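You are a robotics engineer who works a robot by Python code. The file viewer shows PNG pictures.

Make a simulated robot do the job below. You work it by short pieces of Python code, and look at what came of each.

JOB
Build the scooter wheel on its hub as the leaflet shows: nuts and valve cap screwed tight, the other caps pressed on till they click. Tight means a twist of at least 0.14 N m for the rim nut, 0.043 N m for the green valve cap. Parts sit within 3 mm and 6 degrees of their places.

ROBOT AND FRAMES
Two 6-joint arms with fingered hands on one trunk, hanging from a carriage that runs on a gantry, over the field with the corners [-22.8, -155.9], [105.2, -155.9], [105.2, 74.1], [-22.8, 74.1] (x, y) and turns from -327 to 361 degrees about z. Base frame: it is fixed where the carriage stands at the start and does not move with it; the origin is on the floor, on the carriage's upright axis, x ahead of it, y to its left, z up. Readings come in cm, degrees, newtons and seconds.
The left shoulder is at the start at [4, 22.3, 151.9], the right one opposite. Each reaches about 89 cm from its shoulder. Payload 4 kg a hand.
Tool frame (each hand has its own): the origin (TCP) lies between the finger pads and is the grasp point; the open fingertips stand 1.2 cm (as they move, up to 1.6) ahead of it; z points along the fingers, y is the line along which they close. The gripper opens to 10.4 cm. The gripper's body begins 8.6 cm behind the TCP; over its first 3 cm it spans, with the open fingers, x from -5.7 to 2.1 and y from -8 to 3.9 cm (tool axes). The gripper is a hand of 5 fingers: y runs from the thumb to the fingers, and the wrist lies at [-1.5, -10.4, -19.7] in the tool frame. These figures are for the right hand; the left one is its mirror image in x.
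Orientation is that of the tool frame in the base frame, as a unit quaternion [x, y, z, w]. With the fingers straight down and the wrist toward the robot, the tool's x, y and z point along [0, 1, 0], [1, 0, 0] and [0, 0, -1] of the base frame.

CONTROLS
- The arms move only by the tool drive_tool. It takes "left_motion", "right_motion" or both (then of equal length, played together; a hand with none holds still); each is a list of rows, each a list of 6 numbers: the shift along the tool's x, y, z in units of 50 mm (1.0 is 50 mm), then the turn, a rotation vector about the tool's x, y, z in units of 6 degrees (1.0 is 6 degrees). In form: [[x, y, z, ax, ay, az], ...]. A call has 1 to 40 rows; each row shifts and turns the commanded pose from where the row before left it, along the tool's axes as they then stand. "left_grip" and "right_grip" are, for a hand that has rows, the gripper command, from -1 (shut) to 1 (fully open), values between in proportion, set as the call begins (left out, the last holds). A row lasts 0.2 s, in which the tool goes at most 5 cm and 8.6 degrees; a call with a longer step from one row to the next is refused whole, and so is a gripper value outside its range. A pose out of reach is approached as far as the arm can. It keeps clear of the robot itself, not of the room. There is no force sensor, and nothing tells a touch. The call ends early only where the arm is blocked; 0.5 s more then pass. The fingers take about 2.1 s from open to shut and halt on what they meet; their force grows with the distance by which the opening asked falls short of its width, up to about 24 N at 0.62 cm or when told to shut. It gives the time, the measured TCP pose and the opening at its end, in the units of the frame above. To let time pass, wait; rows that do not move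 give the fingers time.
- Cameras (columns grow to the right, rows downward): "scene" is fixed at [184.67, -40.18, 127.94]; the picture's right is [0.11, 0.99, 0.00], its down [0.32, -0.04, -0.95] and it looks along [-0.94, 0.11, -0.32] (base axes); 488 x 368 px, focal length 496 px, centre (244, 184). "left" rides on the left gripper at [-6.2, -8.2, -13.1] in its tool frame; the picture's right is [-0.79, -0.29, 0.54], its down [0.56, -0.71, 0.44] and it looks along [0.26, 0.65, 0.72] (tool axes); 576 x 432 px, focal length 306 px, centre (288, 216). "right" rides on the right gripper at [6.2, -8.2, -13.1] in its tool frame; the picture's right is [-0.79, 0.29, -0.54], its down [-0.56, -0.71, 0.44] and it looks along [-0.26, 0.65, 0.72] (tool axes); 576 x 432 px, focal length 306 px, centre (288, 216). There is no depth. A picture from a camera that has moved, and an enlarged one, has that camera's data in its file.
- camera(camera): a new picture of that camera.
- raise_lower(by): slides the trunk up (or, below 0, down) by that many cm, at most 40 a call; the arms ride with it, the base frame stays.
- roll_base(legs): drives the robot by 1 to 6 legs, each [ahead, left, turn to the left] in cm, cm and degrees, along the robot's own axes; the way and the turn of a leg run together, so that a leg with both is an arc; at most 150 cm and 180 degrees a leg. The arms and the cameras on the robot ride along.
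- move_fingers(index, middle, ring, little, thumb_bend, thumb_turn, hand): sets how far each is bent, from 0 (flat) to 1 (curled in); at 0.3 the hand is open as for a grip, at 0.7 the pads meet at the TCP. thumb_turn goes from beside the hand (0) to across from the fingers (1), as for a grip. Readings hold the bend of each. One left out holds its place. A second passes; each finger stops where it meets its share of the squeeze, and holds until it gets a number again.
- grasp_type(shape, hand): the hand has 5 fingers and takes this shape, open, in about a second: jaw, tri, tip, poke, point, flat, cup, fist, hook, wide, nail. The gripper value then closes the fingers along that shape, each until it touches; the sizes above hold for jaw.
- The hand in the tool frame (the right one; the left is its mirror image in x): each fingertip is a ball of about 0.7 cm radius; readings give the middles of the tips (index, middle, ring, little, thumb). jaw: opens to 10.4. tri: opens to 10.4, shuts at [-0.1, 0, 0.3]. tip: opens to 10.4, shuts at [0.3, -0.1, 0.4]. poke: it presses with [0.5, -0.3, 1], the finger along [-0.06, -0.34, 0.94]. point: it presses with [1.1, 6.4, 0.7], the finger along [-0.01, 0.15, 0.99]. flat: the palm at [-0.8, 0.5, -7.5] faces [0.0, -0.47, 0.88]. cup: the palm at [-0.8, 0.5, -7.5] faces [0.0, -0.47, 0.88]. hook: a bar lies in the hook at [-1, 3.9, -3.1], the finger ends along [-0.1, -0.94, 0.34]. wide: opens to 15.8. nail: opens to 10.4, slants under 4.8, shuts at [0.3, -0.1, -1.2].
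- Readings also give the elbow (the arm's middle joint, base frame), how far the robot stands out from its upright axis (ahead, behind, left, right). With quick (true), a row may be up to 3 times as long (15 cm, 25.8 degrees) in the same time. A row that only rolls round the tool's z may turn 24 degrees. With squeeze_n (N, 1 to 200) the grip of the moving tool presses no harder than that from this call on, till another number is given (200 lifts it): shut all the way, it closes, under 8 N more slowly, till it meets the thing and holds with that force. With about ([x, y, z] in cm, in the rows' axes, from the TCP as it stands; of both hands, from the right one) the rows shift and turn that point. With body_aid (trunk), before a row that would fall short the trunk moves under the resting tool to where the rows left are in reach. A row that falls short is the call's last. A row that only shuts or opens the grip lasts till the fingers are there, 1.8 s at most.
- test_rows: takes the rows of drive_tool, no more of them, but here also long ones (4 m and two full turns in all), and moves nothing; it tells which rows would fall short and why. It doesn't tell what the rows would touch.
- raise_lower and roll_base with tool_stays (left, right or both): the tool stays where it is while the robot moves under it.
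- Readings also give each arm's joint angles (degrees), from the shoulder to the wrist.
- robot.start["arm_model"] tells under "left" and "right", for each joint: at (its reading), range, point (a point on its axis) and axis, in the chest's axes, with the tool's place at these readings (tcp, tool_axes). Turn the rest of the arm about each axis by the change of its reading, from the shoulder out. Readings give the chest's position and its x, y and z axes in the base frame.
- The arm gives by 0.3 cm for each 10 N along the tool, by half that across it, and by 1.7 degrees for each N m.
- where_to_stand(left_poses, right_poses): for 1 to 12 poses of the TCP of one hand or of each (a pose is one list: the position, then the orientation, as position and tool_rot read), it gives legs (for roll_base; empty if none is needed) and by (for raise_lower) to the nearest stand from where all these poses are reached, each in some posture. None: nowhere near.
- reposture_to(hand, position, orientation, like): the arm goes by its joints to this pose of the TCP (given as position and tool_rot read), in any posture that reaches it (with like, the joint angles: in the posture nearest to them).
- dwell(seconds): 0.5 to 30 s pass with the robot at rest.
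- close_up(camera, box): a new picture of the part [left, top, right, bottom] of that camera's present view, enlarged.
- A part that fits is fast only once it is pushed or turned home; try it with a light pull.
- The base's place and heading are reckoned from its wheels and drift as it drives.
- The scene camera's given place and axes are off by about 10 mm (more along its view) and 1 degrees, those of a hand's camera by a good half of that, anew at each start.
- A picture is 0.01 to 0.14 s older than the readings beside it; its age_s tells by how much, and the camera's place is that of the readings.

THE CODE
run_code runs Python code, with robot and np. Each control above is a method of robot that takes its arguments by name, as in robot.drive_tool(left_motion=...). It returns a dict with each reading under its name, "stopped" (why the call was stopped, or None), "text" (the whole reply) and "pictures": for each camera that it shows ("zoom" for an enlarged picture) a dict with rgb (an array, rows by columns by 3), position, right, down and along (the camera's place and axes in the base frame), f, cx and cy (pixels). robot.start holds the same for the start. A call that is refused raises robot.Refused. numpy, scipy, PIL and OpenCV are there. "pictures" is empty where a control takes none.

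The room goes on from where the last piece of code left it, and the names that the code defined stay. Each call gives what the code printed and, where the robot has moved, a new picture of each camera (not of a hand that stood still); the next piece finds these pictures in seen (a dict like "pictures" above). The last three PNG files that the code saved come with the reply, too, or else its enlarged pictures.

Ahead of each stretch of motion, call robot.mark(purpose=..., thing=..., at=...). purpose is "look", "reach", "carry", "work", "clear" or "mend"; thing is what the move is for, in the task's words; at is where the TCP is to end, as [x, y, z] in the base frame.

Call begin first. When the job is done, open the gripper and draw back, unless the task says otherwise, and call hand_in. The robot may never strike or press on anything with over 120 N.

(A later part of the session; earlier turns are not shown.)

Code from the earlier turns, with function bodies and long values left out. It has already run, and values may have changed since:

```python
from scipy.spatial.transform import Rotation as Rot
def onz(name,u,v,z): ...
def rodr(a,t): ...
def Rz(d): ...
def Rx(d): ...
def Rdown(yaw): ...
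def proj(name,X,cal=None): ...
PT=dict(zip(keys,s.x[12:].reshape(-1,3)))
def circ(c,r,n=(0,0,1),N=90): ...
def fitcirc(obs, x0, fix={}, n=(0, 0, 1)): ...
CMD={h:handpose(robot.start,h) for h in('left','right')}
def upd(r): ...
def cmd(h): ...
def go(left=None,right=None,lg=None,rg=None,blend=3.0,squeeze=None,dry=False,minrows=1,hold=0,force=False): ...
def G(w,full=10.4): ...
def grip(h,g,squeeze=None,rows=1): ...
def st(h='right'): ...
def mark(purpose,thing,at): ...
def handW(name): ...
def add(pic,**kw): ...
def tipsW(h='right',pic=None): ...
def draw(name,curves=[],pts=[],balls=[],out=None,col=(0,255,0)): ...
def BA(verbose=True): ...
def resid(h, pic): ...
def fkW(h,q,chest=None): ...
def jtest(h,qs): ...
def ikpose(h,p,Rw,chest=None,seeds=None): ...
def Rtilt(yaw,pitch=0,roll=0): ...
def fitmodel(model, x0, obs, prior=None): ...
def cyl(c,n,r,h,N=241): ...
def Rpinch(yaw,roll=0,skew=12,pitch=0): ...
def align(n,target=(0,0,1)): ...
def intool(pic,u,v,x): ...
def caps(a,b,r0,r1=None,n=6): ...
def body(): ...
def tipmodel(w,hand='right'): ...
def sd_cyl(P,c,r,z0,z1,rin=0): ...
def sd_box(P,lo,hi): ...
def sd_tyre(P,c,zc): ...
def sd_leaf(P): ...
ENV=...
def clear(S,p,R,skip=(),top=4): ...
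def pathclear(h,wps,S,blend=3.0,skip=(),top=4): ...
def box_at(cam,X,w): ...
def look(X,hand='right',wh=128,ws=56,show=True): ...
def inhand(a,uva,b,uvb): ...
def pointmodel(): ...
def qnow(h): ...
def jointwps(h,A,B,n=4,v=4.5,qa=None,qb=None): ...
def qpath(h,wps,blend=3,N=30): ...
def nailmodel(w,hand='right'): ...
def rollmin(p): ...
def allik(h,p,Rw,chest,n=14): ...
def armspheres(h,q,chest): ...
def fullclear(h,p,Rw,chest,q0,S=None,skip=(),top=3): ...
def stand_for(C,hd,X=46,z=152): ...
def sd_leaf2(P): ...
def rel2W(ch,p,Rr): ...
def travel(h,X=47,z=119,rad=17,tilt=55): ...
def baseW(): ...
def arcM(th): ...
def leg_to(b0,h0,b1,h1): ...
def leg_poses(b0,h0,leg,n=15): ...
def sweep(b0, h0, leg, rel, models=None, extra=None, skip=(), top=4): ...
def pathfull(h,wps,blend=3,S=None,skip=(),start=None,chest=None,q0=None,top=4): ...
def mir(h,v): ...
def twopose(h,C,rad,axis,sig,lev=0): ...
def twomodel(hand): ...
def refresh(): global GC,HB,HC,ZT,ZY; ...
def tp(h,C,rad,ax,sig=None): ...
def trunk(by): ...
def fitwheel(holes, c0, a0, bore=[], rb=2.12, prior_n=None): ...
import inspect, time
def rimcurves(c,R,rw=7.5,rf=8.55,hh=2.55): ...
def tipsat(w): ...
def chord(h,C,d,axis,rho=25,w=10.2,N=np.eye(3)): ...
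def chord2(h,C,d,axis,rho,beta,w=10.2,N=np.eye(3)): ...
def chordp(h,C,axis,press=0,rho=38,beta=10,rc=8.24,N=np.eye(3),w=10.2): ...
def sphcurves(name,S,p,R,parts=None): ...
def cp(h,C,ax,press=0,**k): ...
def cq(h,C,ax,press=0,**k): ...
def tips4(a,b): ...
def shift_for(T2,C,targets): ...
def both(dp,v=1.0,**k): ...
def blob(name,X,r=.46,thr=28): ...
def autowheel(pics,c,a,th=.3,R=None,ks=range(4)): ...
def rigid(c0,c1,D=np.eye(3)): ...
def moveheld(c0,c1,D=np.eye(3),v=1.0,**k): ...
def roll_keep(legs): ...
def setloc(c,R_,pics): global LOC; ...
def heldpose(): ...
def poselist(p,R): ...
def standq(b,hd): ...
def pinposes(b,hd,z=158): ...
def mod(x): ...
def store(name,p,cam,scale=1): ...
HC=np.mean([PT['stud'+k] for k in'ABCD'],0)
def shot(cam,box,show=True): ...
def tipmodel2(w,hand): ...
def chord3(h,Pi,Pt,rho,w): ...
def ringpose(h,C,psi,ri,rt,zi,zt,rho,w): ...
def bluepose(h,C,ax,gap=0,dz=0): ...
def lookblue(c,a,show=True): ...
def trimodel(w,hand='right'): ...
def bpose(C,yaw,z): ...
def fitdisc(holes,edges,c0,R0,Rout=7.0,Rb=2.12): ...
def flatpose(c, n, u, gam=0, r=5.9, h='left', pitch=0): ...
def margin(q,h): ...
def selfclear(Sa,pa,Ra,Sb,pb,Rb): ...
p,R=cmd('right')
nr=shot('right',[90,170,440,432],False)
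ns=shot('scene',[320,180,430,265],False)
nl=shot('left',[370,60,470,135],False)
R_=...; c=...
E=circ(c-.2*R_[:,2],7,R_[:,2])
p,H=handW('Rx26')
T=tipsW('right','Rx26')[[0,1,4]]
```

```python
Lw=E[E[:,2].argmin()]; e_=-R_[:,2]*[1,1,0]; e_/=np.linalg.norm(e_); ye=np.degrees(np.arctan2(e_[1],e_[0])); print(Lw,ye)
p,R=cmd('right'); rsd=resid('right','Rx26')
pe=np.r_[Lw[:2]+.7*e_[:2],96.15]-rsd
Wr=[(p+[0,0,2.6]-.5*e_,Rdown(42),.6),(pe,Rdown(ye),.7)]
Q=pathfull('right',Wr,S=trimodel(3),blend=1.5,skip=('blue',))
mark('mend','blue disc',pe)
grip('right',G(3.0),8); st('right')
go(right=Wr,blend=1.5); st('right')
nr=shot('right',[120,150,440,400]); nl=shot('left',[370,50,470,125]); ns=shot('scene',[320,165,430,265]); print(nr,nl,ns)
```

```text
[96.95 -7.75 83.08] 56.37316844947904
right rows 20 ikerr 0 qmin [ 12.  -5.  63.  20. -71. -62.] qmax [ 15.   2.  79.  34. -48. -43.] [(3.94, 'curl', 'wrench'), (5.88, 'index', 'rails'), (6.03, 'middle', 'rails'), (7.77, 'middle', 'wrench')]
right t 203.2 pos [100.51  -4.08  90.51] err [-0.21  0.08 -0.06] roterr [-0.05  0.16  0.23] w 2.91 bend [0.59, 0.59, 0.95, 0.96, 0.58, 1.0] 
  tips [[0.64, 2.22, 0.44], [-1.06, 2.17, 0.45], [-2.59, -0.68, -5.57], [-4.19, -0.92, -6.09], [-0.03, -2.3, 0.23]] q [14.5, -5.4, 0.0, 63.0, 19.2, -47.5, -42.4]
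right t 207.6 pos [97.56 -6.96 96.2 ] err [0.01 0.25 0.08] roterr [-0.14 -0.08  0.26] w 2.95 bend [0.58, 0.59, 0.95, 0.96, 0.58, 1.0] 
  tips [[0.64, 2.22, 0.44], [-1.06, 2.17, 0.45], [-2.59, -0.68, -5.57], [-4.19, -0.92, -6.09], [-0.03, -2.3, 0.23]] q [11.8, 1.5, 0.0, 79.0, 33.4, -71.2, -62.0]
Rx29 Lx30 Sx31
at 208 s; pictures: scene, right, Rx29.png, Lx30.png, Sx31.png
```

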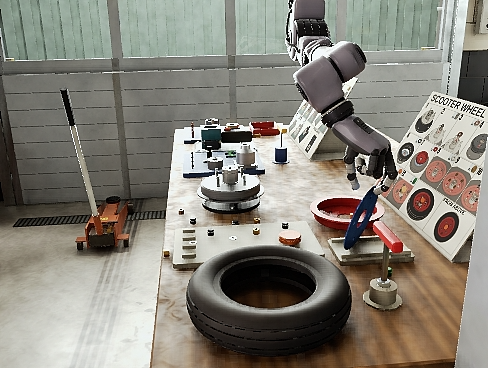

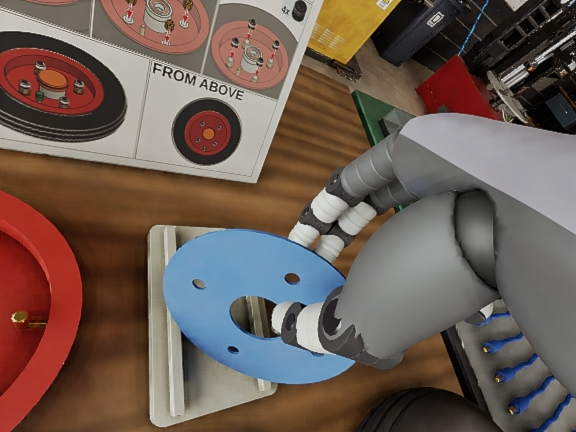

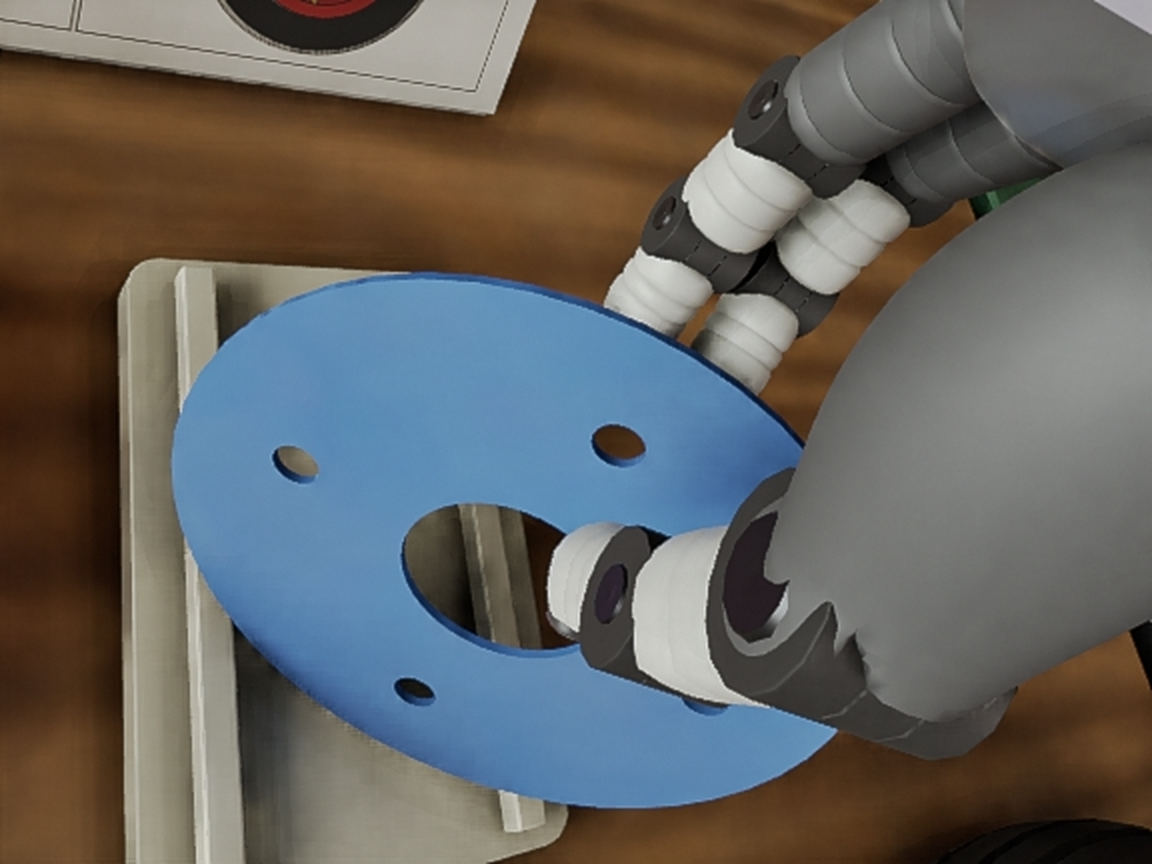

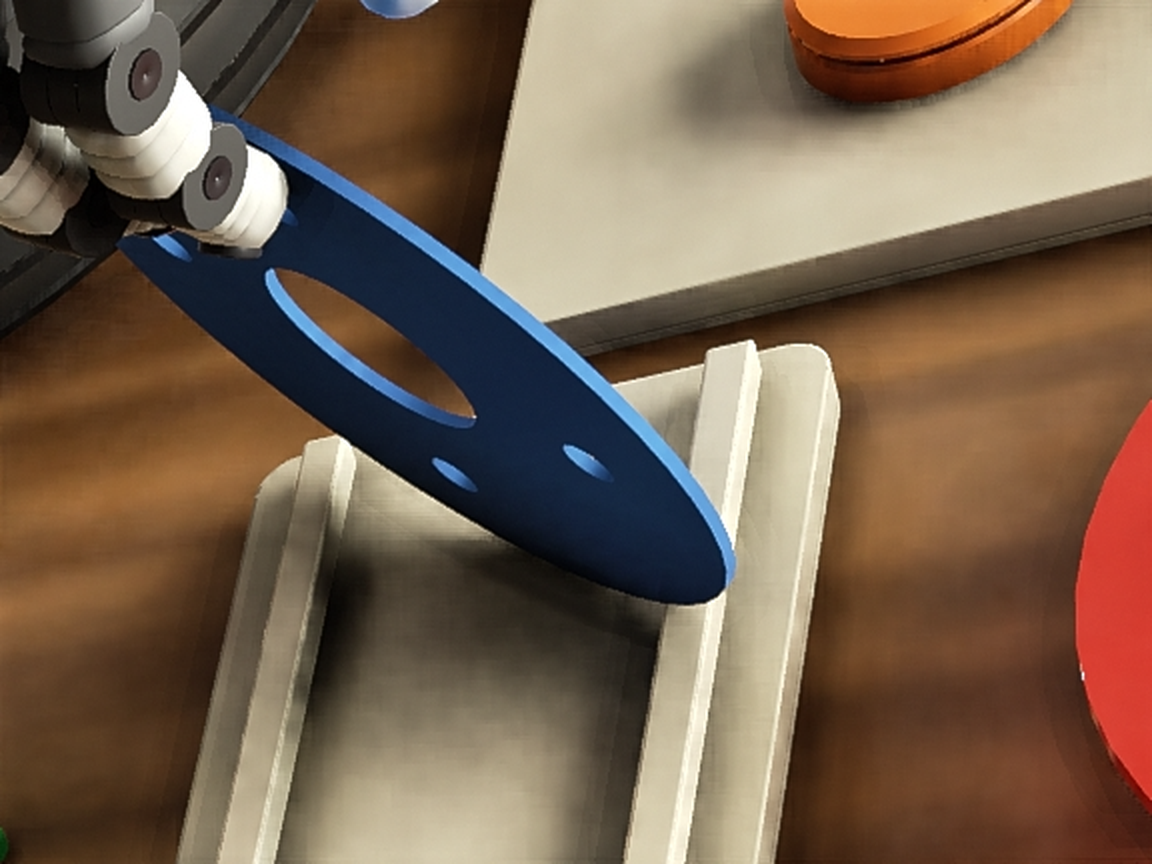

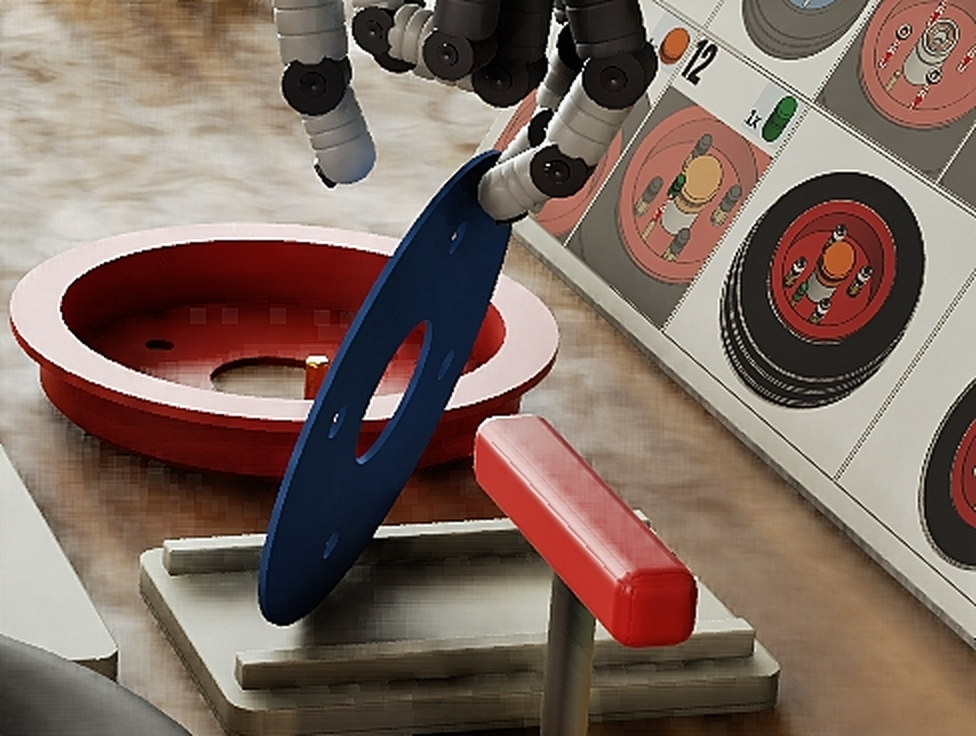

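```python
c,R_=fitdisc([('Rx29',0,619,441),('Rx29',1,296,461),('Rx29',2,415,688),('Lx30',1,588,461),('Lx30',2,455,472),('Sx31',3,335,420),('Sx31',2,329,545),('Sx31',0,455,238)],[('Rx29',7,[(172,470),(260,655),(450,772),(640,808),(780,775)]),('Rx29',2.12,[(402,560),(470,503),(540,520)]),('Sx31',7,[(259,590),(290,455),(350,320),(420,215)])],c+[-1.5,-3,0],rodr([-.83,.55,0],-.2)@R_)
E=circ(c-.2*R_[:,2],7,R_[:,2],361); Lw=E[E[:,2].argmin()]; print('lowest',Lw,'top',E[E[:,2].argmax()],'rail gaps',ENV['rails'](E[E[:,0]<98]).min(),ENV['rails'](E[E[:,0]>98]).min(),ENV['rest'](E).min())
p,H=handW('Rx29'); print(H.T@(c-p),H.T@R_[:,2]); T=tipsW('right','Rx29')[[0,1,4]]; print((T-c)@R_,np.linalg.norm(((T-c)@R_)[:,:2],axis=1))
e_=-R_[:,2]*[1,1,0]; e_/=np.linalg.norm(e_); ye=np.degrees(np.arctan2(e_[1],e_[0])); print(ye,(p-Lw)@Rz(ye))
```

```text
disc [98.12 -8.01 89.71] n [-0.64 -0.73  0.25] tilt 75.4 ang 60.07 +- [0.02 0.02 0.02 0.21 0.26 0.23] rms 1.13
lowest [97.07 -9.19 82.89] top [99.42 -6.54 96.43] rail gaps -0.037864155767877605 0.5902268179719077 -0.09532154337505006
[-0.98 -0.42  6.44] [ 0.13 -0.96 -0.25]
[[ 6.66  0.7  -0.8 ]
 [ 6.37 -0.97 -0.97]
 [ 5.53 -0.38  3.49]] [6.7  6.44 5.54]
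48.80399739017324 [ 1.86  1.04 13.26]
at 208 s; pictures: none, as the robot has not moved
```

```python
rsd=resid('right','Rx29'); pe=Lw+Rz(ye)@[.65,.1,0]; pe[2]=95.95; pe-=rsd
go(right=[(pe,Rdown(50),.5)],minrows=4)
grip('right',-1,14); st('right')
nr=shot('right',[120,150,440,400],False); ns=shot('scene',[320,165,430,265],False)
mark('carry','blue disc',np.r_[HC[:2]+[0,-6],90.3])
go(right=[(pe+[0,0,3],Rdown(50),1.0)],minrows=4,hold=2); st('right')
nr=shot('right',[120,150,440,400]); nl=shot('left',[370,35,480,118]); ns=shot('scene',[310,150,430,255]); print(nr,nl,ns)
```

```text
right t 211.4 pos [97.32 -8.53 95.85] err [-0.14  0.21 -0.07] roterr [0.   0.   0.11] w 0.0 bend [0.7, 0.71, 0.98, 0.99, 0.7, 1.0] 
  tips [[0.62, 0.52, 0.44], [-0.97, 0.32, 0.39], [-2.49, -0.75, -6.04], [-4.16, -0.92, -6.59], [0.07, -0.76, 0.3]] q [9.9, 2.8, 0.0, 80.7, 32.7, -67.8, -56.3]
right t 212.8 pos [97.46 -8.75 99.01] err [ 0.   -0.01  0.09] roterr [0.   0.   0.11] w 0.0 bend [0.7, 0.71, 1.0, 1.0, 0.7, 1.0] 
  tips [[0.62, 0.52, 0.44], [-0.97, 0.32, 0.39], [-2.7, -0.48, -6.54], [-4.33, -0.86, -6.98], [0.07, -0.76, 0.3]] q [9.2, 3.0, 0.0, 86.9, 31.8, -72.6, -53.1]
Rx34 Lx35 Sx36
at 213 s; pictures: scene, right, Rx34.png, Lx35.png, Sx36.png
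```

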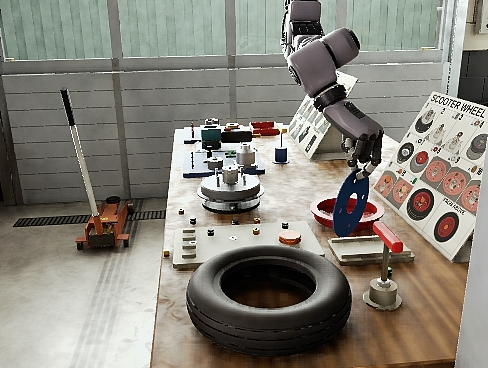

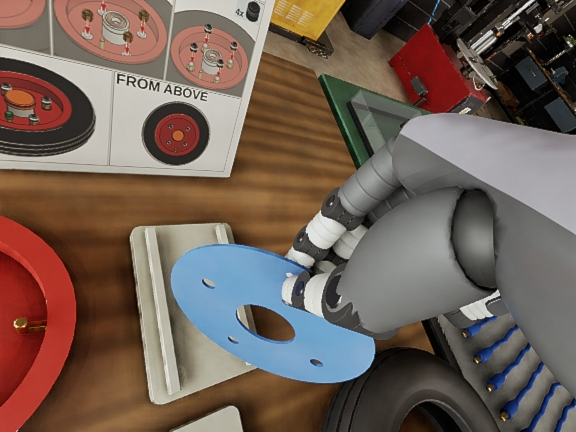

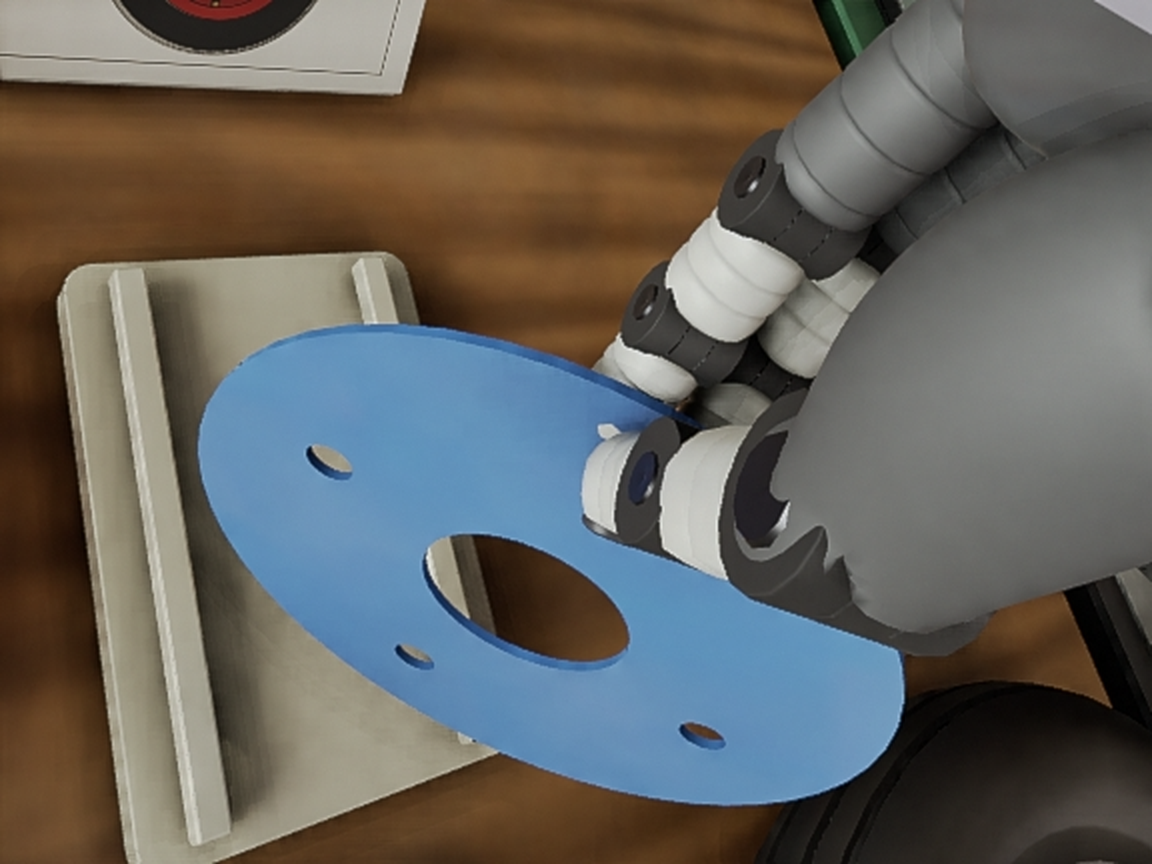

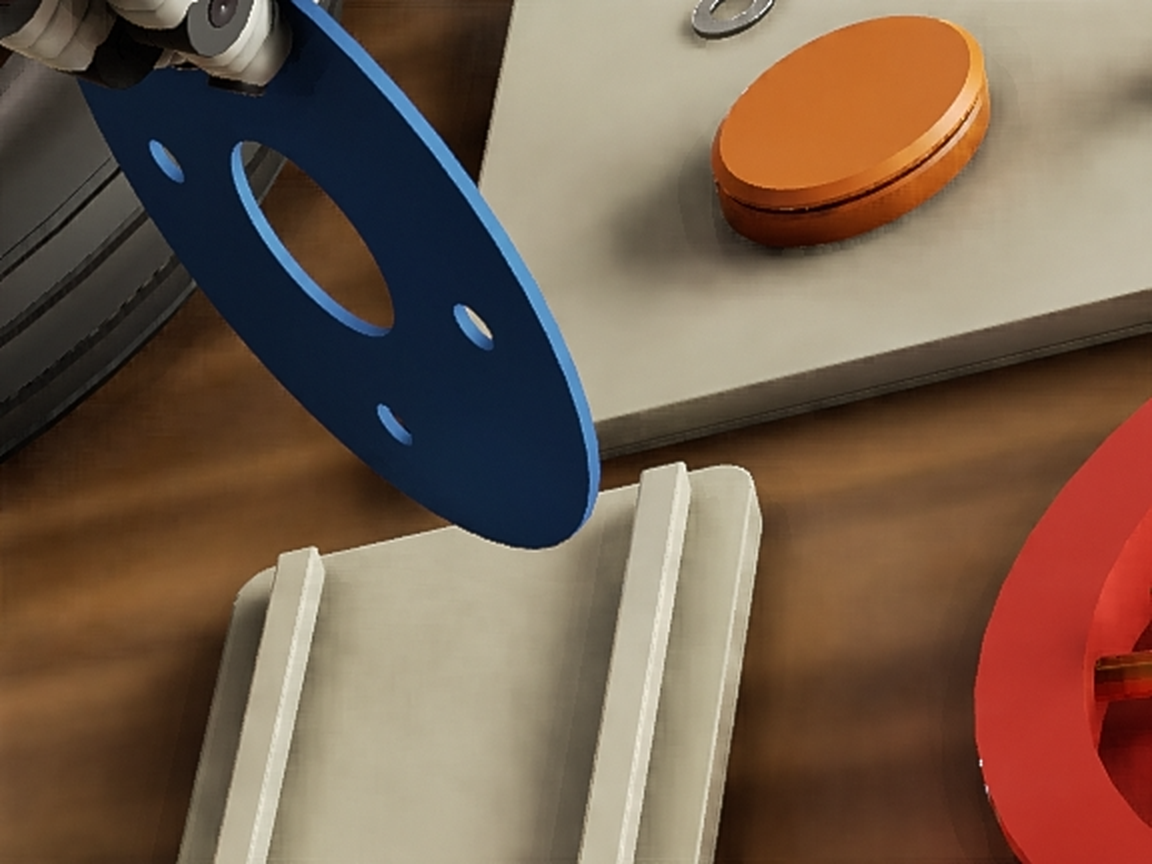

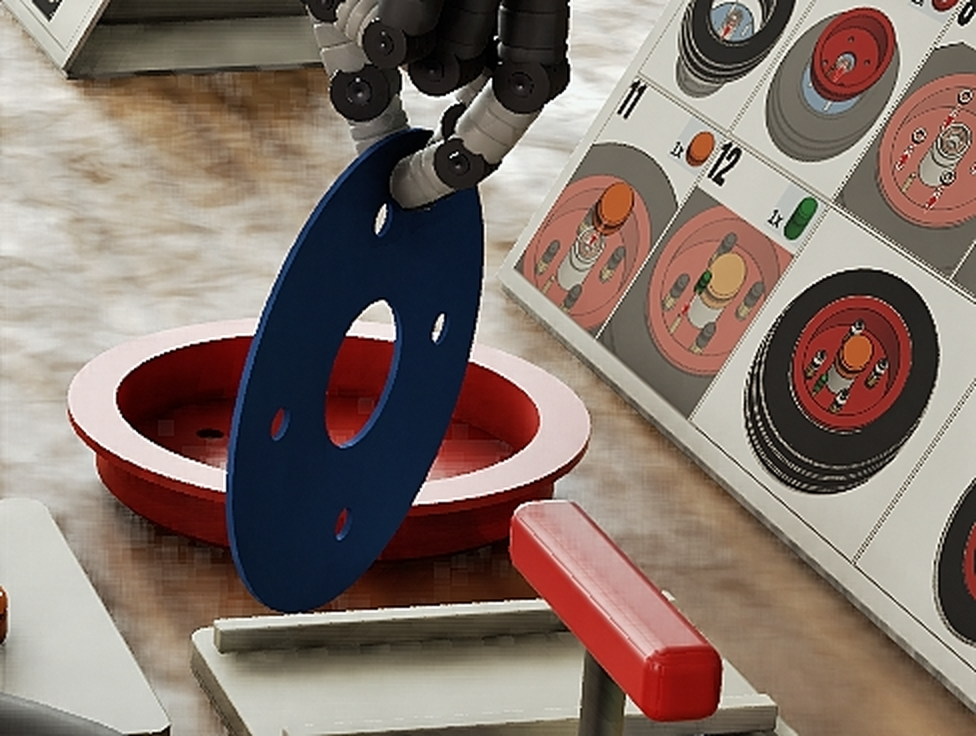

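```python
src=inspect.getsource(fitdisc).replace("np.sin(k*np.pi/2),0]))","np.sin(k*np.pi/2),-(k//4)*TH[0]/4.6]))"); TH=[.2]; exec(src)
c,R_=fitdisc([('Rx34',1,330,461),('Rx34',2,414,656),('Rx34',3,703,736),('Sx36',4,383,220),('Sx36',5,441,328),('Sx36',6,343,524),('Sx36',7,282,425),('Lx35',5,474,327),('Lx35',6,395,424),('Lx35',7,167,161)],[('Rx34',7,[(198,450),(290,620),(500,752),(740,805),(895,740)]),('Rx34',2.12,[(422,565),(470,533),(560,560),(629,635)])],c+[-1,-1,3],R_)
p,H=handW('Rx34'); DL=(H.T@(c-p),H.T@R_); print(DL[0],DL[1][:,2]); T=tipsW('right','Rx34')[[0,1,4]]; print((T-c)@R_)
def discpose(C,a,DL_=None):
    d=DL_ or DL; R=Rz(a)@d[1].T; return np.array(C)-R@d[0],R
b,hd=baseW(); print(b,hd)
for a in(45,135,225,315):
    for z in(95,90.3):
        p,R=discpose([HC[0],HC[1],z],a); print(a,z,'tool z az',round(np.degrees(np.arctan2(R[1,2],R[0,2]))),allik('right',p,R,[*b,hd]))
```

```text
disc [ 97.99 -10.29  92.98] n [-0.72 -0.69  0.08] tilt 85.4 ang 43.75 +- [0.02 0.01 0.02 0.24 0.31 0.22] rms 0.84
[-1.38 -0.76  6.01] [ 0.1  -0.99 -0.08]
[[ 5.62  2.15 -0.61]
 [ 5.67  0.54 -0.58]
 [ 5.66  1.46  0.61]]
[ 47.99  12.14 154.78] 0.15561812043156195
45 95 tool z az -135 [[2, -1, 61, -31, -103, -44], [1, 12, 73, 159, 110, 127]]
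45 90.3 tool z az -135 [[8, -1, 44, -30, -93, -38], [7, 10, 56, 158, 100, 131]]
135 95 tool z az -45 [[-49, 4, 84, -87, -35, -59], [-50, 11, 107, 125, 43, 89]]
135 90.3 tool z az -45 [[-42, 5, 71, -96, -34, -47], [-44, 8, 95, 118, 38, 96]]
225 95 tool z az 45 [[-39, 49, 61, 147, -51, 40], [-37, 37, 45, -35, 60, -155]]
225 90.3 tool z az 45 [[-18, 32, 15, -43, 72, -164], [-24, 41, 40, 136, -61, 36]]
315 95 tool z az 135 []
315 90.3 tool z az 135 []
at 213 s; pictures: none, as the robot has not moved
```

```python
def discmodel(d=None):
    d=d or DL; P=np.vstack([circ([0,0,-.1],r,N=n)[:-1] for r,n in((6.9,37),(4.5,21),(2.3,13))]); return np.c_[d[0]+P@d[1].T,np.full(len(P),.12)]
SD=trimodel(.2); SD['disc']=discmodel()
pf,Rf=discpose([HC[0],HC[1],95.0],135); p0,R0=cmd('right')
Wr=[(p0+[-5,-2,6],Rtilt(62,15),3.5),(np.array([80,-19,105.]),Rtilt(88,45),4.0),(np.array([67,-26,101.]),Rtilt(120,75),4.0),(pf,Rf,3.0)]
ENV['blue']=lambda P:np.full(len(P),99.)
Q=pathfull('right',Wr,S=SD,blend=5,top=5); print(Q[::3].round())
go(right=Wr,blend=5,dry=True)
```

```text
right rows 20 ikerr 0 qmin [ -49.  -12.   84.  -87. -106. -108.] qmax [  9.   4. 114.  31. -35. -53.] [(1.71, 'middle', 'studs'), (2.47, 'index', 'studs'), (2.94, 'middle', 'grey'), (3.06, 'disc', 'rails'), (3.3, 'disc', 'rest')]
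[[   9.    3.   88.   31.  -74.  -53.]
 [   9.    2.   95.   25.  -87.  -54.]
 [   8.   -1.  101.   15. -100.  -61.]
 [   3.   -4.  106.    3. -106.  -74.]
 [  -3.   -7.  109.  -11. -105.  -88.]
 [ -13.  -10.  113.  -24.  -95. -100.]
 [ -26.  -12.  114.  -34.  -78. -107.]
 [ -37.  -10.  111.  -42.  -59. -105.]
 [ -45.   -5.  102.  -57.  -43.  -91.]
 [ -48.    2.   88.  -79.  -35.  -67.]]
right 20 {'err': 0, 'jump': np.float64(12.4), 'margin': array([17., 11., 30., 77.,  9., 65.]), 'q': array([-49.,   4.,  84., -87., -35., -59.])}
TEST: ["row 12, 13, 14, 15, 16, 17, 18, 19, 20 (row 12: the arm would meet the robot's body; short by 2.4 cm and 7.0 degrees; another posture of the arm reaches the last pose; with body_aid the robot looks for a place from which the rows are in reach)"]
at 213 s; pictures: scene
```

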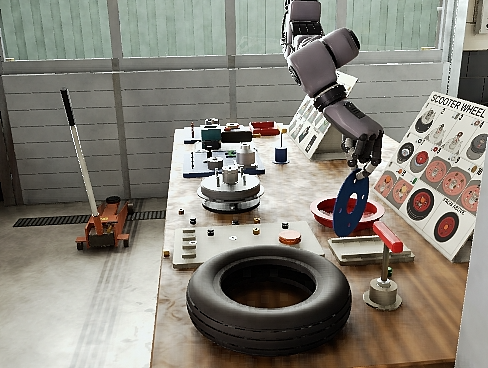

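```python
pf,Rf=discpose([HC[0],HC[1],94.8],45); print(pf)
Wr=[(p0+[-6,-4,2.0],Rtilt(50,20),3.0),(np.array([81,-19.5,99.]),Rtilt(48,62),3.5),(np.array([73.5,-24.5,97.]),Rf@Rx(-5),3.0),(pf,Rf,2.0)]
Q=pathfull('right',Wr,S=SD,blend=5,top=6); print(Q[::3].round())
go(right=Wr,blend=5,dry=True)
```

```text
[ 68.98 -26.03  94.67]
right rows 18 ikerr 0 qmin [   3.   -6.   60.  -31. -105.  -53.] qmax [  9.   3.  93.  31. -73. -43.] [(1.6, 'middle', 'studs'), (2.62, 'index', 'studs'), (2.74, 'disc', 'rails'), (2.75, 'middle', 'grey'), (2.95, 'disc', 'post'), (3.05, 'disc', 'rest')]
[[   9.    3.   87.   31.  -73.  -53.]
 [   8.    2.   91.   23.  -81.  -50.]
 [   8.   -0.   93.   14.  -89.  -49.]
 [   8.   -2.   92.    4.  -95.  -49.]
 [   8.   -4.   88.   -7.  -98.  -49.]
 [   8.   -6.   83.  -16. -101.  -49.]
 [   8.   -5.   77.  -23. -103.  -48.]
 [   7.   -4.   70.  -27. -104.  -47.]
 [   6.   -2.   64.  -29. -105.  -46.]
 [   3.   -1.   61.  -30. -103.  -44.]]
right 18 {'err': 0, 'jump': np.float64(5.8), 'margin': array([ 69.,  17.,  51., 133.,  10., 120.]), 'q': array([   3.,   -1.,   60.,  -31., -102.,  -44.])}
at 213 s; pictures: scene
```

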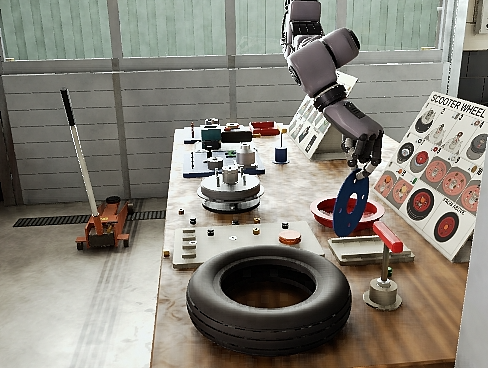

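```python
Wr[-1]=(pf+[0,0,.6],Rf,2.0); Wr[2]=(Wr[2][0]+[0,0,.5],)+Wr[2][1:]
mark('carry','blue disc',discpose([HC[0],HC[1],90.4],45)[0])
go(right=Wr,blend=5,hold=2); st('right')
nr=shot('right',[140,220,420,420]); ns=shot('scene',[190,135,280,205]); print(nr,ns)
p,H=handW(nr); c=p+H@DL[0]; R_=H@DL[1]
for n in(nr,ns): print([proj(n,c+R_@(4.6*np.array([np.cos(k*np.pi/2),np.sin(k*np.pi/2),0]))).round().tolist() for k in range(4)])
```

```text
right t 216.9 pos [ 68.95 -26.02  95.16] err [-0.03  0.01 -0.11] roterr [-0.23 -0.11  0.22] w 0.0 bend [0.71, 0.71, 1.0, 1.0, 0.7, 1.0] 
  tips [[0.61, 0.38, 0.42], [-0.97, 0.32, 0.39], [-2.63, -0.45, -6.61], [-4.33, -0.86, -6.98], [0.07, -0.76, 0.3]] q [1.7, -1.3, 0.0, 62.3, -31.1, -103.2, -44.2]
Rx37 Sx38
[[691.0, 366.0], [285.0, 282.0], [384.0, 513.0], [726.0, 606.0]]
[[578.0, 219.0], [548.0, 149.0], [283.0, 161.0], [299.0, 231.0]]
at 217 s; pictures: scene, right, Rx37.png, Sx38.png
```

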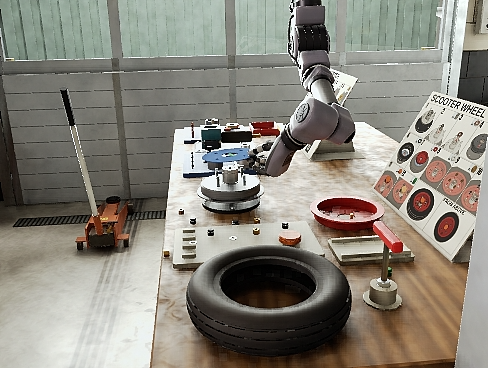

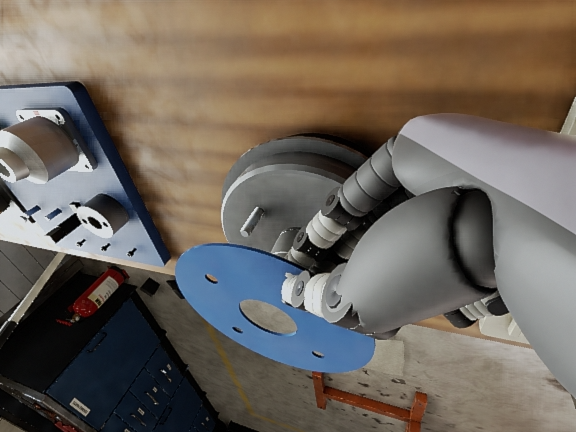

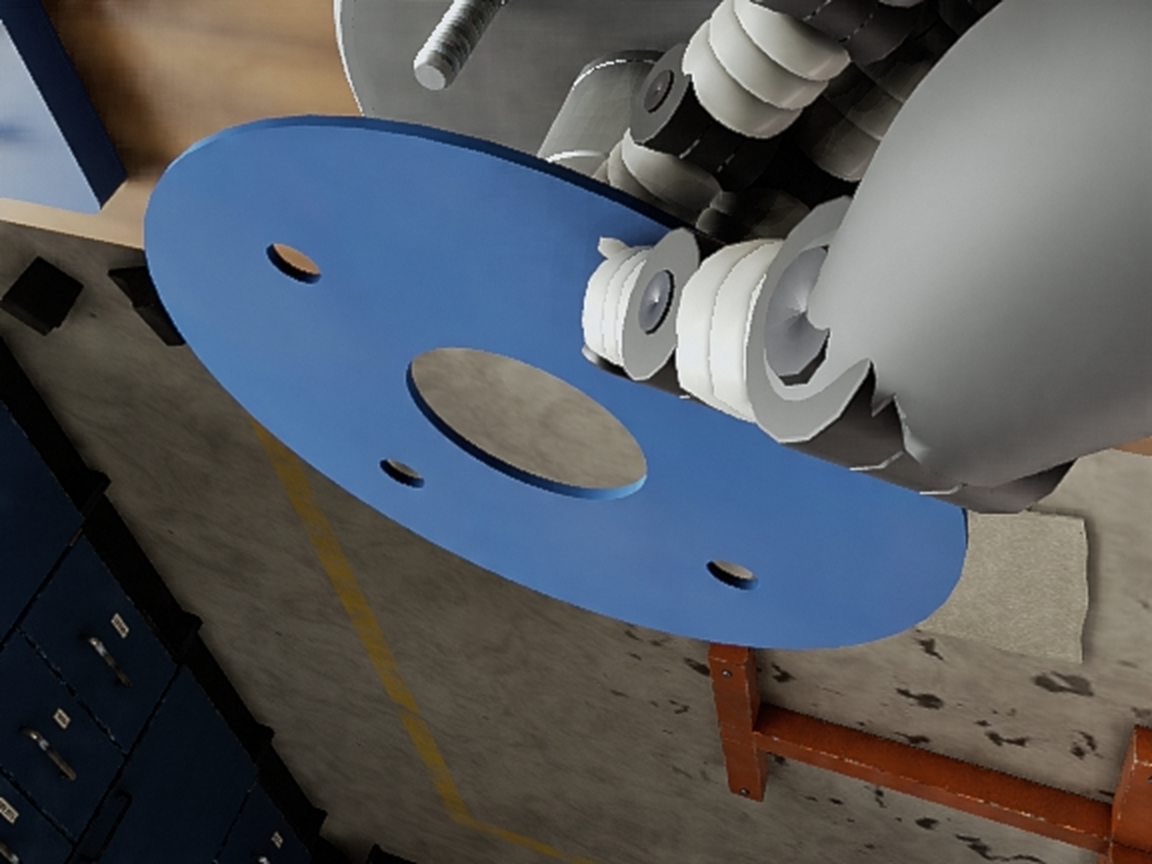

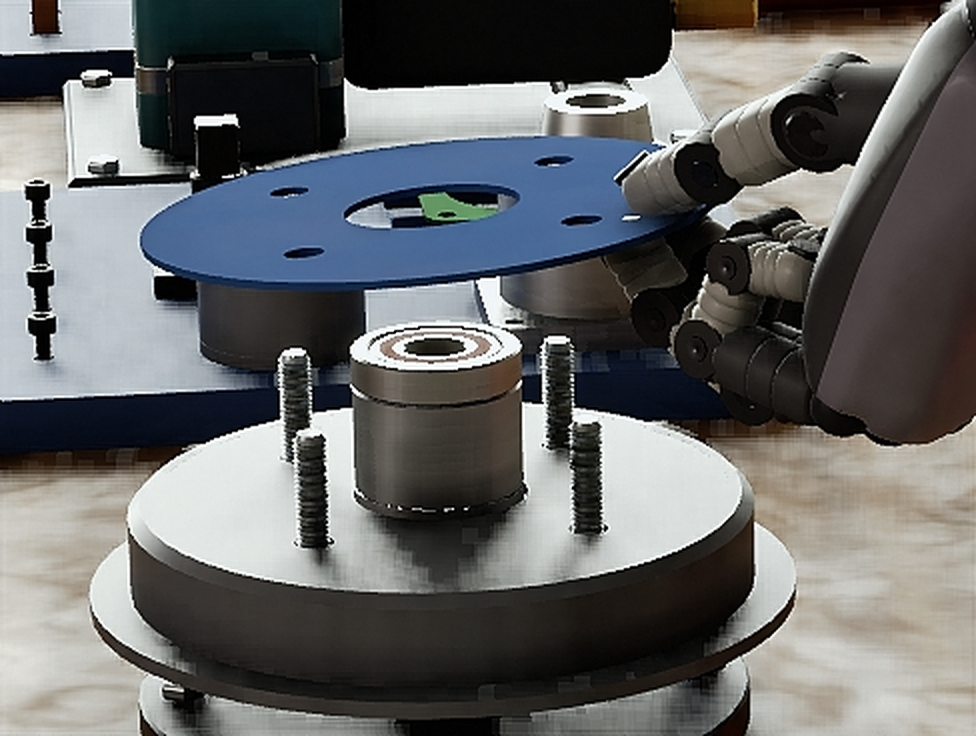

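```python
add('Rx37',studB=(431,77),e1=(294,262),e2=(402,472),e3=(732,574)); add('Sx38',e1=(555,161),e2=(290,191),e3=(305,253),studA=(586,420),studB=(557,340),studC=(293,353),studD=(311,433))
BA(); HC=np.mean([PT['stud'+k] for k in'ABCD'],0); print(HC)
c,R_=fitdisc([('Rx37',1,294,262),('Rx37',2,402,472),('Rx37',3,732,574),('Sx38',0,581,219),('Sx38',1,555,161),('Sx38',2,290,191),('Sx38',3,305,253)],[('Rx37',7,[(144,225),(230,395),(400,523),(600,613),(800,650),(950,590)]),('Rx37',2.12,[(406,375),(450,347),(560,380),(647,470)])],c,R_)
p,H=handW('Rx37'); DL=(H.T@(c-p),H.T@R_); print(DL[0],DL[1][:,2],resid('right','Rx37'),np.degrees(Rot.from_matrix(H@cmd('right')[1].T).as_rotvec()))
SD=trimodel(.2); SD['disc']=discmodel()
for z in(92,91,90.4,90):
    pp,RR=discpose([HC[0],HC[1],z],45.05); print(z,clear({k:v for k,v in SD.items() if k!='disc'},pp,RR,top=4),ikpose('right',pp,RR,seeds=[qnow('right')]))
```

```text
tip b2 [-0.05, -2.72, 0.27] [ 0.12 -0.1 ]
rms 0.5436869835282161
scene [ 0.05  0.33 -0.68 -0.22 -0.49  0.88] +- [0.28 0.11 0.19 0.05 0.11 0.06]
right [-0.69  0.19  0.3  -0.01 -0.06  0.02] +- [0.03 0.03 0.04 0.06 0.06 0.06]
left [ 0.08  0.52 -0.23  0.32  0.5   0.11] +- [0.06 0.05 0.05 0.09 0.09 0.09]
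stand 9 [-0.01  0.15  0.   -0.04] +- [0.16 0.16 0.02 0.2 ]
stand 10 [ 0.04  0.13  0.   -0.03] +- [0.16 0.14 0.02 0.16]
('left', 184.3) [-0.02 -0.03  0.   -0.03  0.01 -0.01]
('right', 184.3) [-0.    0.03  0.02  0.03 -0.   -0.  ]
('right', 194.0) [ 0.01 -0.01  0.01 -0.   -0.02  0.01]
('right', 216.9) [-0.01  0.01  0.    0.01  0.02 -0.  ]
[ 65.77 -31.32  90.57]
disc [ 65.56 -31.28  95.01] n [-0.04 -0.07  0.99] tilt 6.1 ang 44.86 +- [0.02 0.02 0.02 0.23 0.23 0.27] rms 0.33
[-1.39 -0.32  6.04] [ 0.08 -0.99  0.  ] [-0.08 -0.05  0.04] [-0.2  -0.1   0.24]
92 [(-0.16, 'middle', 'grey'), (-0.09, 'middle', 'studs'), (0.0, 'index', 'grey'), (0.77, 'middle', 'flange')] (0.0, array([  9.,  -2.,  42., -34., -96., -36.]))
91 [(-1.16, 'middle', 'grey'), (-0.84, 'index', 'grey'), (-0.09, 'middle', 'studs'), (0.32, 'middle', 'flange')] (0.0, array([ 11.,  -2.,  37., -33., -93., -35.]))
90.4 [(-1.3, 'middle', 'grey'), (-0.84, 'index', 'grey'), (-0.09, 'middle', 'studs'), (-0.03, 'middle', 'flange')] (0.0, array([ 12.,  -2.,  34., -33., -91., -33.]))
90 [(-1.3, 'middle', 'grey'), (-0.88, 'index', 'grey'), (-0.09, 'middle', 'studs'), (-0.06, 'middle', 'flange')] (0.0, array([ 13.,  -2.,  31., -33., -90., -33.]))
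at 217 s; pictures: none, as the robot has not moved
```

```python
def ortho(M): U,_,Vt=np.linalg.svd(M); return U@Vt
c,R_=fitdisc([('Rx37',1,294,262),('Rx37',2,402,472),('Rx37',3,732,574),('Sx38',0,581,219),('Sx38',1,555,161),('Sx38',2,290,191),('Sx38',3,305,253)],[('Rx37',7,[(144,225),(230,395),(400,523),(600,613),(800,650),(950,590)]),('Rx37',2.12,[(406,375),(450,347),(560,380),(647,470)])],c,ortho(R_))
print(np.abs(cmd('right')[1].T@cmd('right')[1]-np.eye(3)).max())
CMD['right']=(CMD['right'][0],ortho(CMD['right'][1]))
p,H=handW('Rx37'); DL=(H.T@(c-p),H.T@R_); print(DL[0],DL[1][:,2])
def held_to(h,c0,R0,c1,R1):
    D=R1@R0.T; p,R=cmd(h); return np.array(c1)+D@(p-c0),D@R
def tiltR(deg,az): return rodr(Rz(az)[:,1],np.radians(-deg))   # side at azimuth az goes up
AZP=59
pp,RR=held_to('right',c,R_,[HC[0],HC[1],92.15],tiltR(2,AZP)@Rz(45.05))
print(ikpose('right',pp,RR,seeds=[qnow('right')]))
go(right=[(pp,RR,1.0)],minrows=5,hold=1); st('right')
nr=shot('right',[160,230,400,400]); ns=shot('scene',[195,148,275,208]); print(nr,ns)
p,H=handW(nr); c=p+H@DL[0]; R_=H@DL[1]; print(c)
for n in(nr,ns): print([proj(n,c+R_@(4.6*np.array([np.cos(k*np.pi/2),np.sin(k*np.pi/2),0]))).round().tolist() for k in range(4)])
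```

```text
disc [ 65.57 -31.28  95.01] n [-0.04 -0.07  1.  ] tilt 4.8 ang 44.84 +- [0.02 0.02 0.02 0.23 0.23 0.27] rms 0.34
0.004134997879569946
[-1.39 -0.32  6.04] [ 0.08 -1.    0.  ]
(0.0, array([  7.,  -1.,  47., -32., -97., -38.]))
right t 218.4 pos [ 68.99 -25.94  92.22] err [-0.08  0.02  0.12] roterr [-0.04  0.01 -0.12] w 0.0 bend [0.71, 0.71, 1.0, 1.0, 0.7, 1.0] 
  tips [[0.61, 0.38, 0.42], [-0.97, 0.32, 0.39], [-2.63, -0.45, -6.61], [-4.33, -0.86, -6.98], [0.07, -0.76, 0.3]] q [7.0, -1.6, 0.0, 47.3, -32.2, -97.0, -38.4]
Rx39 Sx40
[ 65.76 -31.28  92.21]
[[711.0, 375.0], [247.0, 259.0], [372.0, 503.0], [757.0, 622.0]]
[[601.0, 245.0], [569.0, 162.0], [263.0, 185.0], [280.0, 270.0]]
at 218 s; pictures: scene, right, Rx39.png, Sx40.png
```

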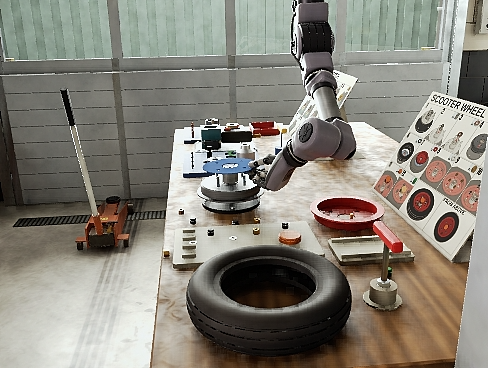

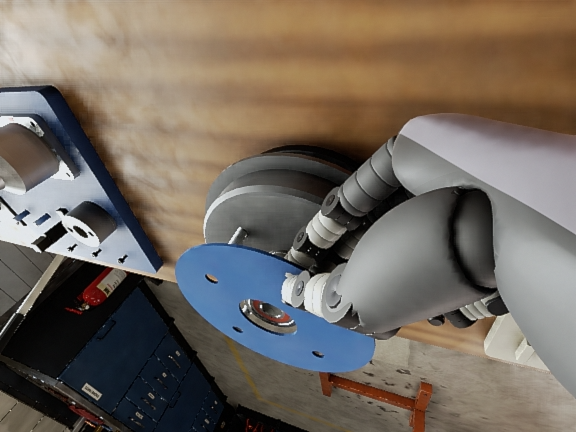

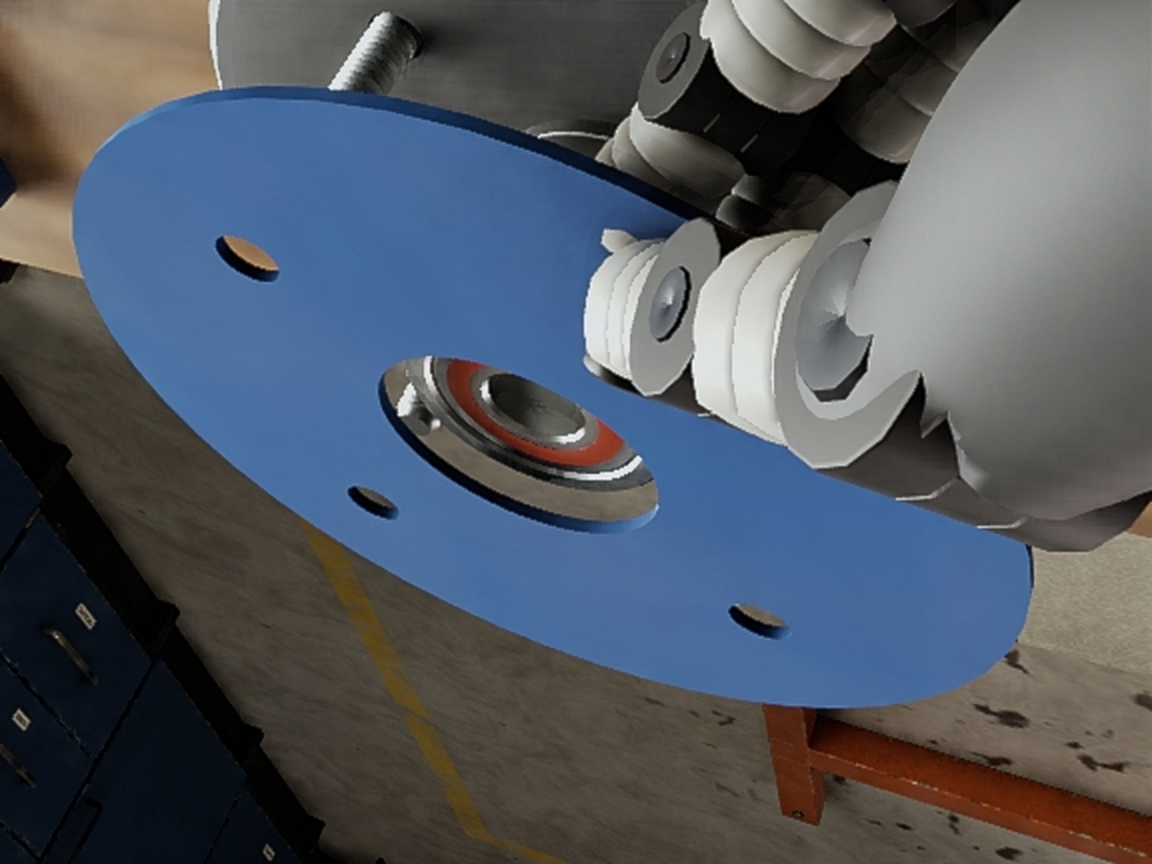

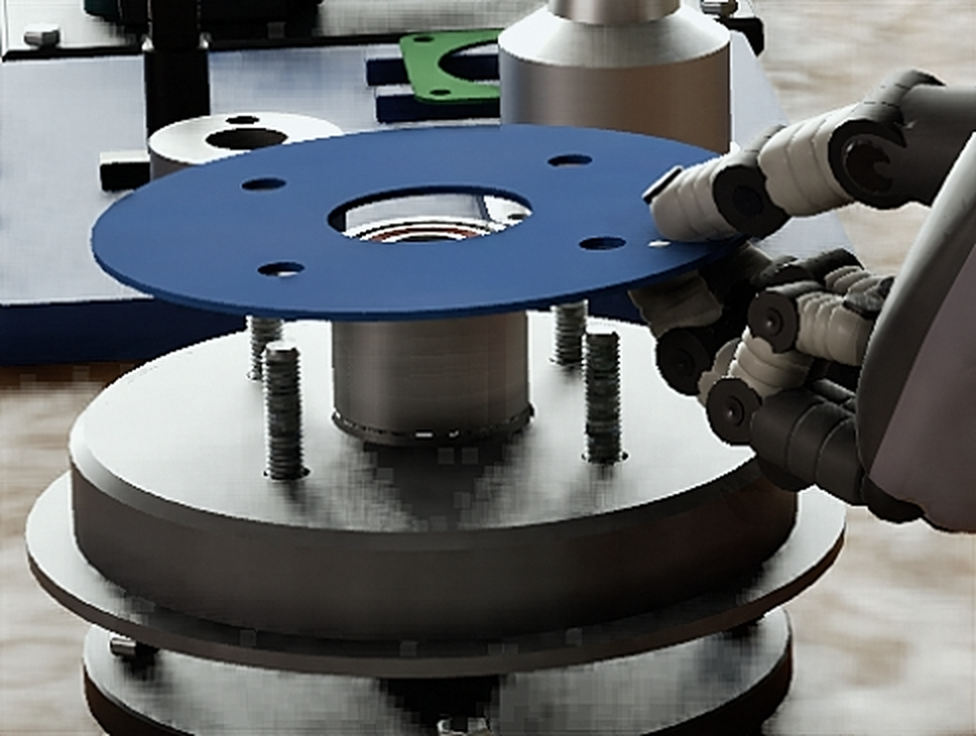

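```python
x,rms=fitcirc([('Rx39',[(447,372),(470,412),(520,448),(580,467),(615,458),(622,440)])],[HC[0],HC[1],91.5,1.28],fix={2:91.52}); print(x,rms, onz('Rx39',424,421,90.57),PT['studC'])
c,R_=fitdisc([('Rx39',1,247,258),('Rx39',2,373,502),('Rx39',3,758,620),('Sx40',0,602,243),('Sx40',1,570,160),('Sx40',2,263,184),('Sx40',3,281,269)],[],c,R_)
u_=Rz(AZP)[:,0]
W1=held_to('right',c,R_,[HC[0],HC[1],91.35],tiltR(2.5,AZP)@Rz(45.05))
W2=held_to('right',c,R_,[HC[0],HC[1],90.45],tiltR(7,AZP)@Rz(45.05))
print(W2[0],ikpose('right',*W2,seeds=[qnow('right')]))
go(right=[(*W1,.35),(*W2,.5)],blend=.2,hold=1); st('right')
nr=shot('right',[160,220,400,400]); ns=shot('scene',[195,148,275,208]); print(nr,ns)
```

```text
[ 65.77 -31.32  91.52   1.35] 1.78 [ 62.76 -34.3   90.57] [ 62.51 -34.57  90.57]
disc [ 65.75 -31.26  92.23] n [-0.02 -0.03  1.  ] tilt 2.2 ang 44.83 +- [0.03 0.01 0.02 0.26 0.24 0.25] rms 0.42
[ 69.06 -26.02  90.85] (0.0, array([  6.,  -1.,  50., -29., -94., -40.]))
right t 220.2 pos [ 68.89 -25.86  91.  ] err [-0.16  0.16  0.15] roterr [-0.28 -0.08  0.2 ] w 0.0 bend [0.71, 0.71, 1.0, 1.0, 0.7, 1.0] 
  tips [[0.61, 0.38, 0.42], [-0.97, 0.32, 0.39], [-2.63, -0.45, -6.61], [-4.33, -0.86, -6.98], [0.07, -0.76, 0.3]] q [5.3, -1.1, 0.0, 50.6, -29.1, -94.5, -40.4]
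Rx41 Sx42
at 220 s; pictures: scene, right, Rx41.png, Sx42.png
```

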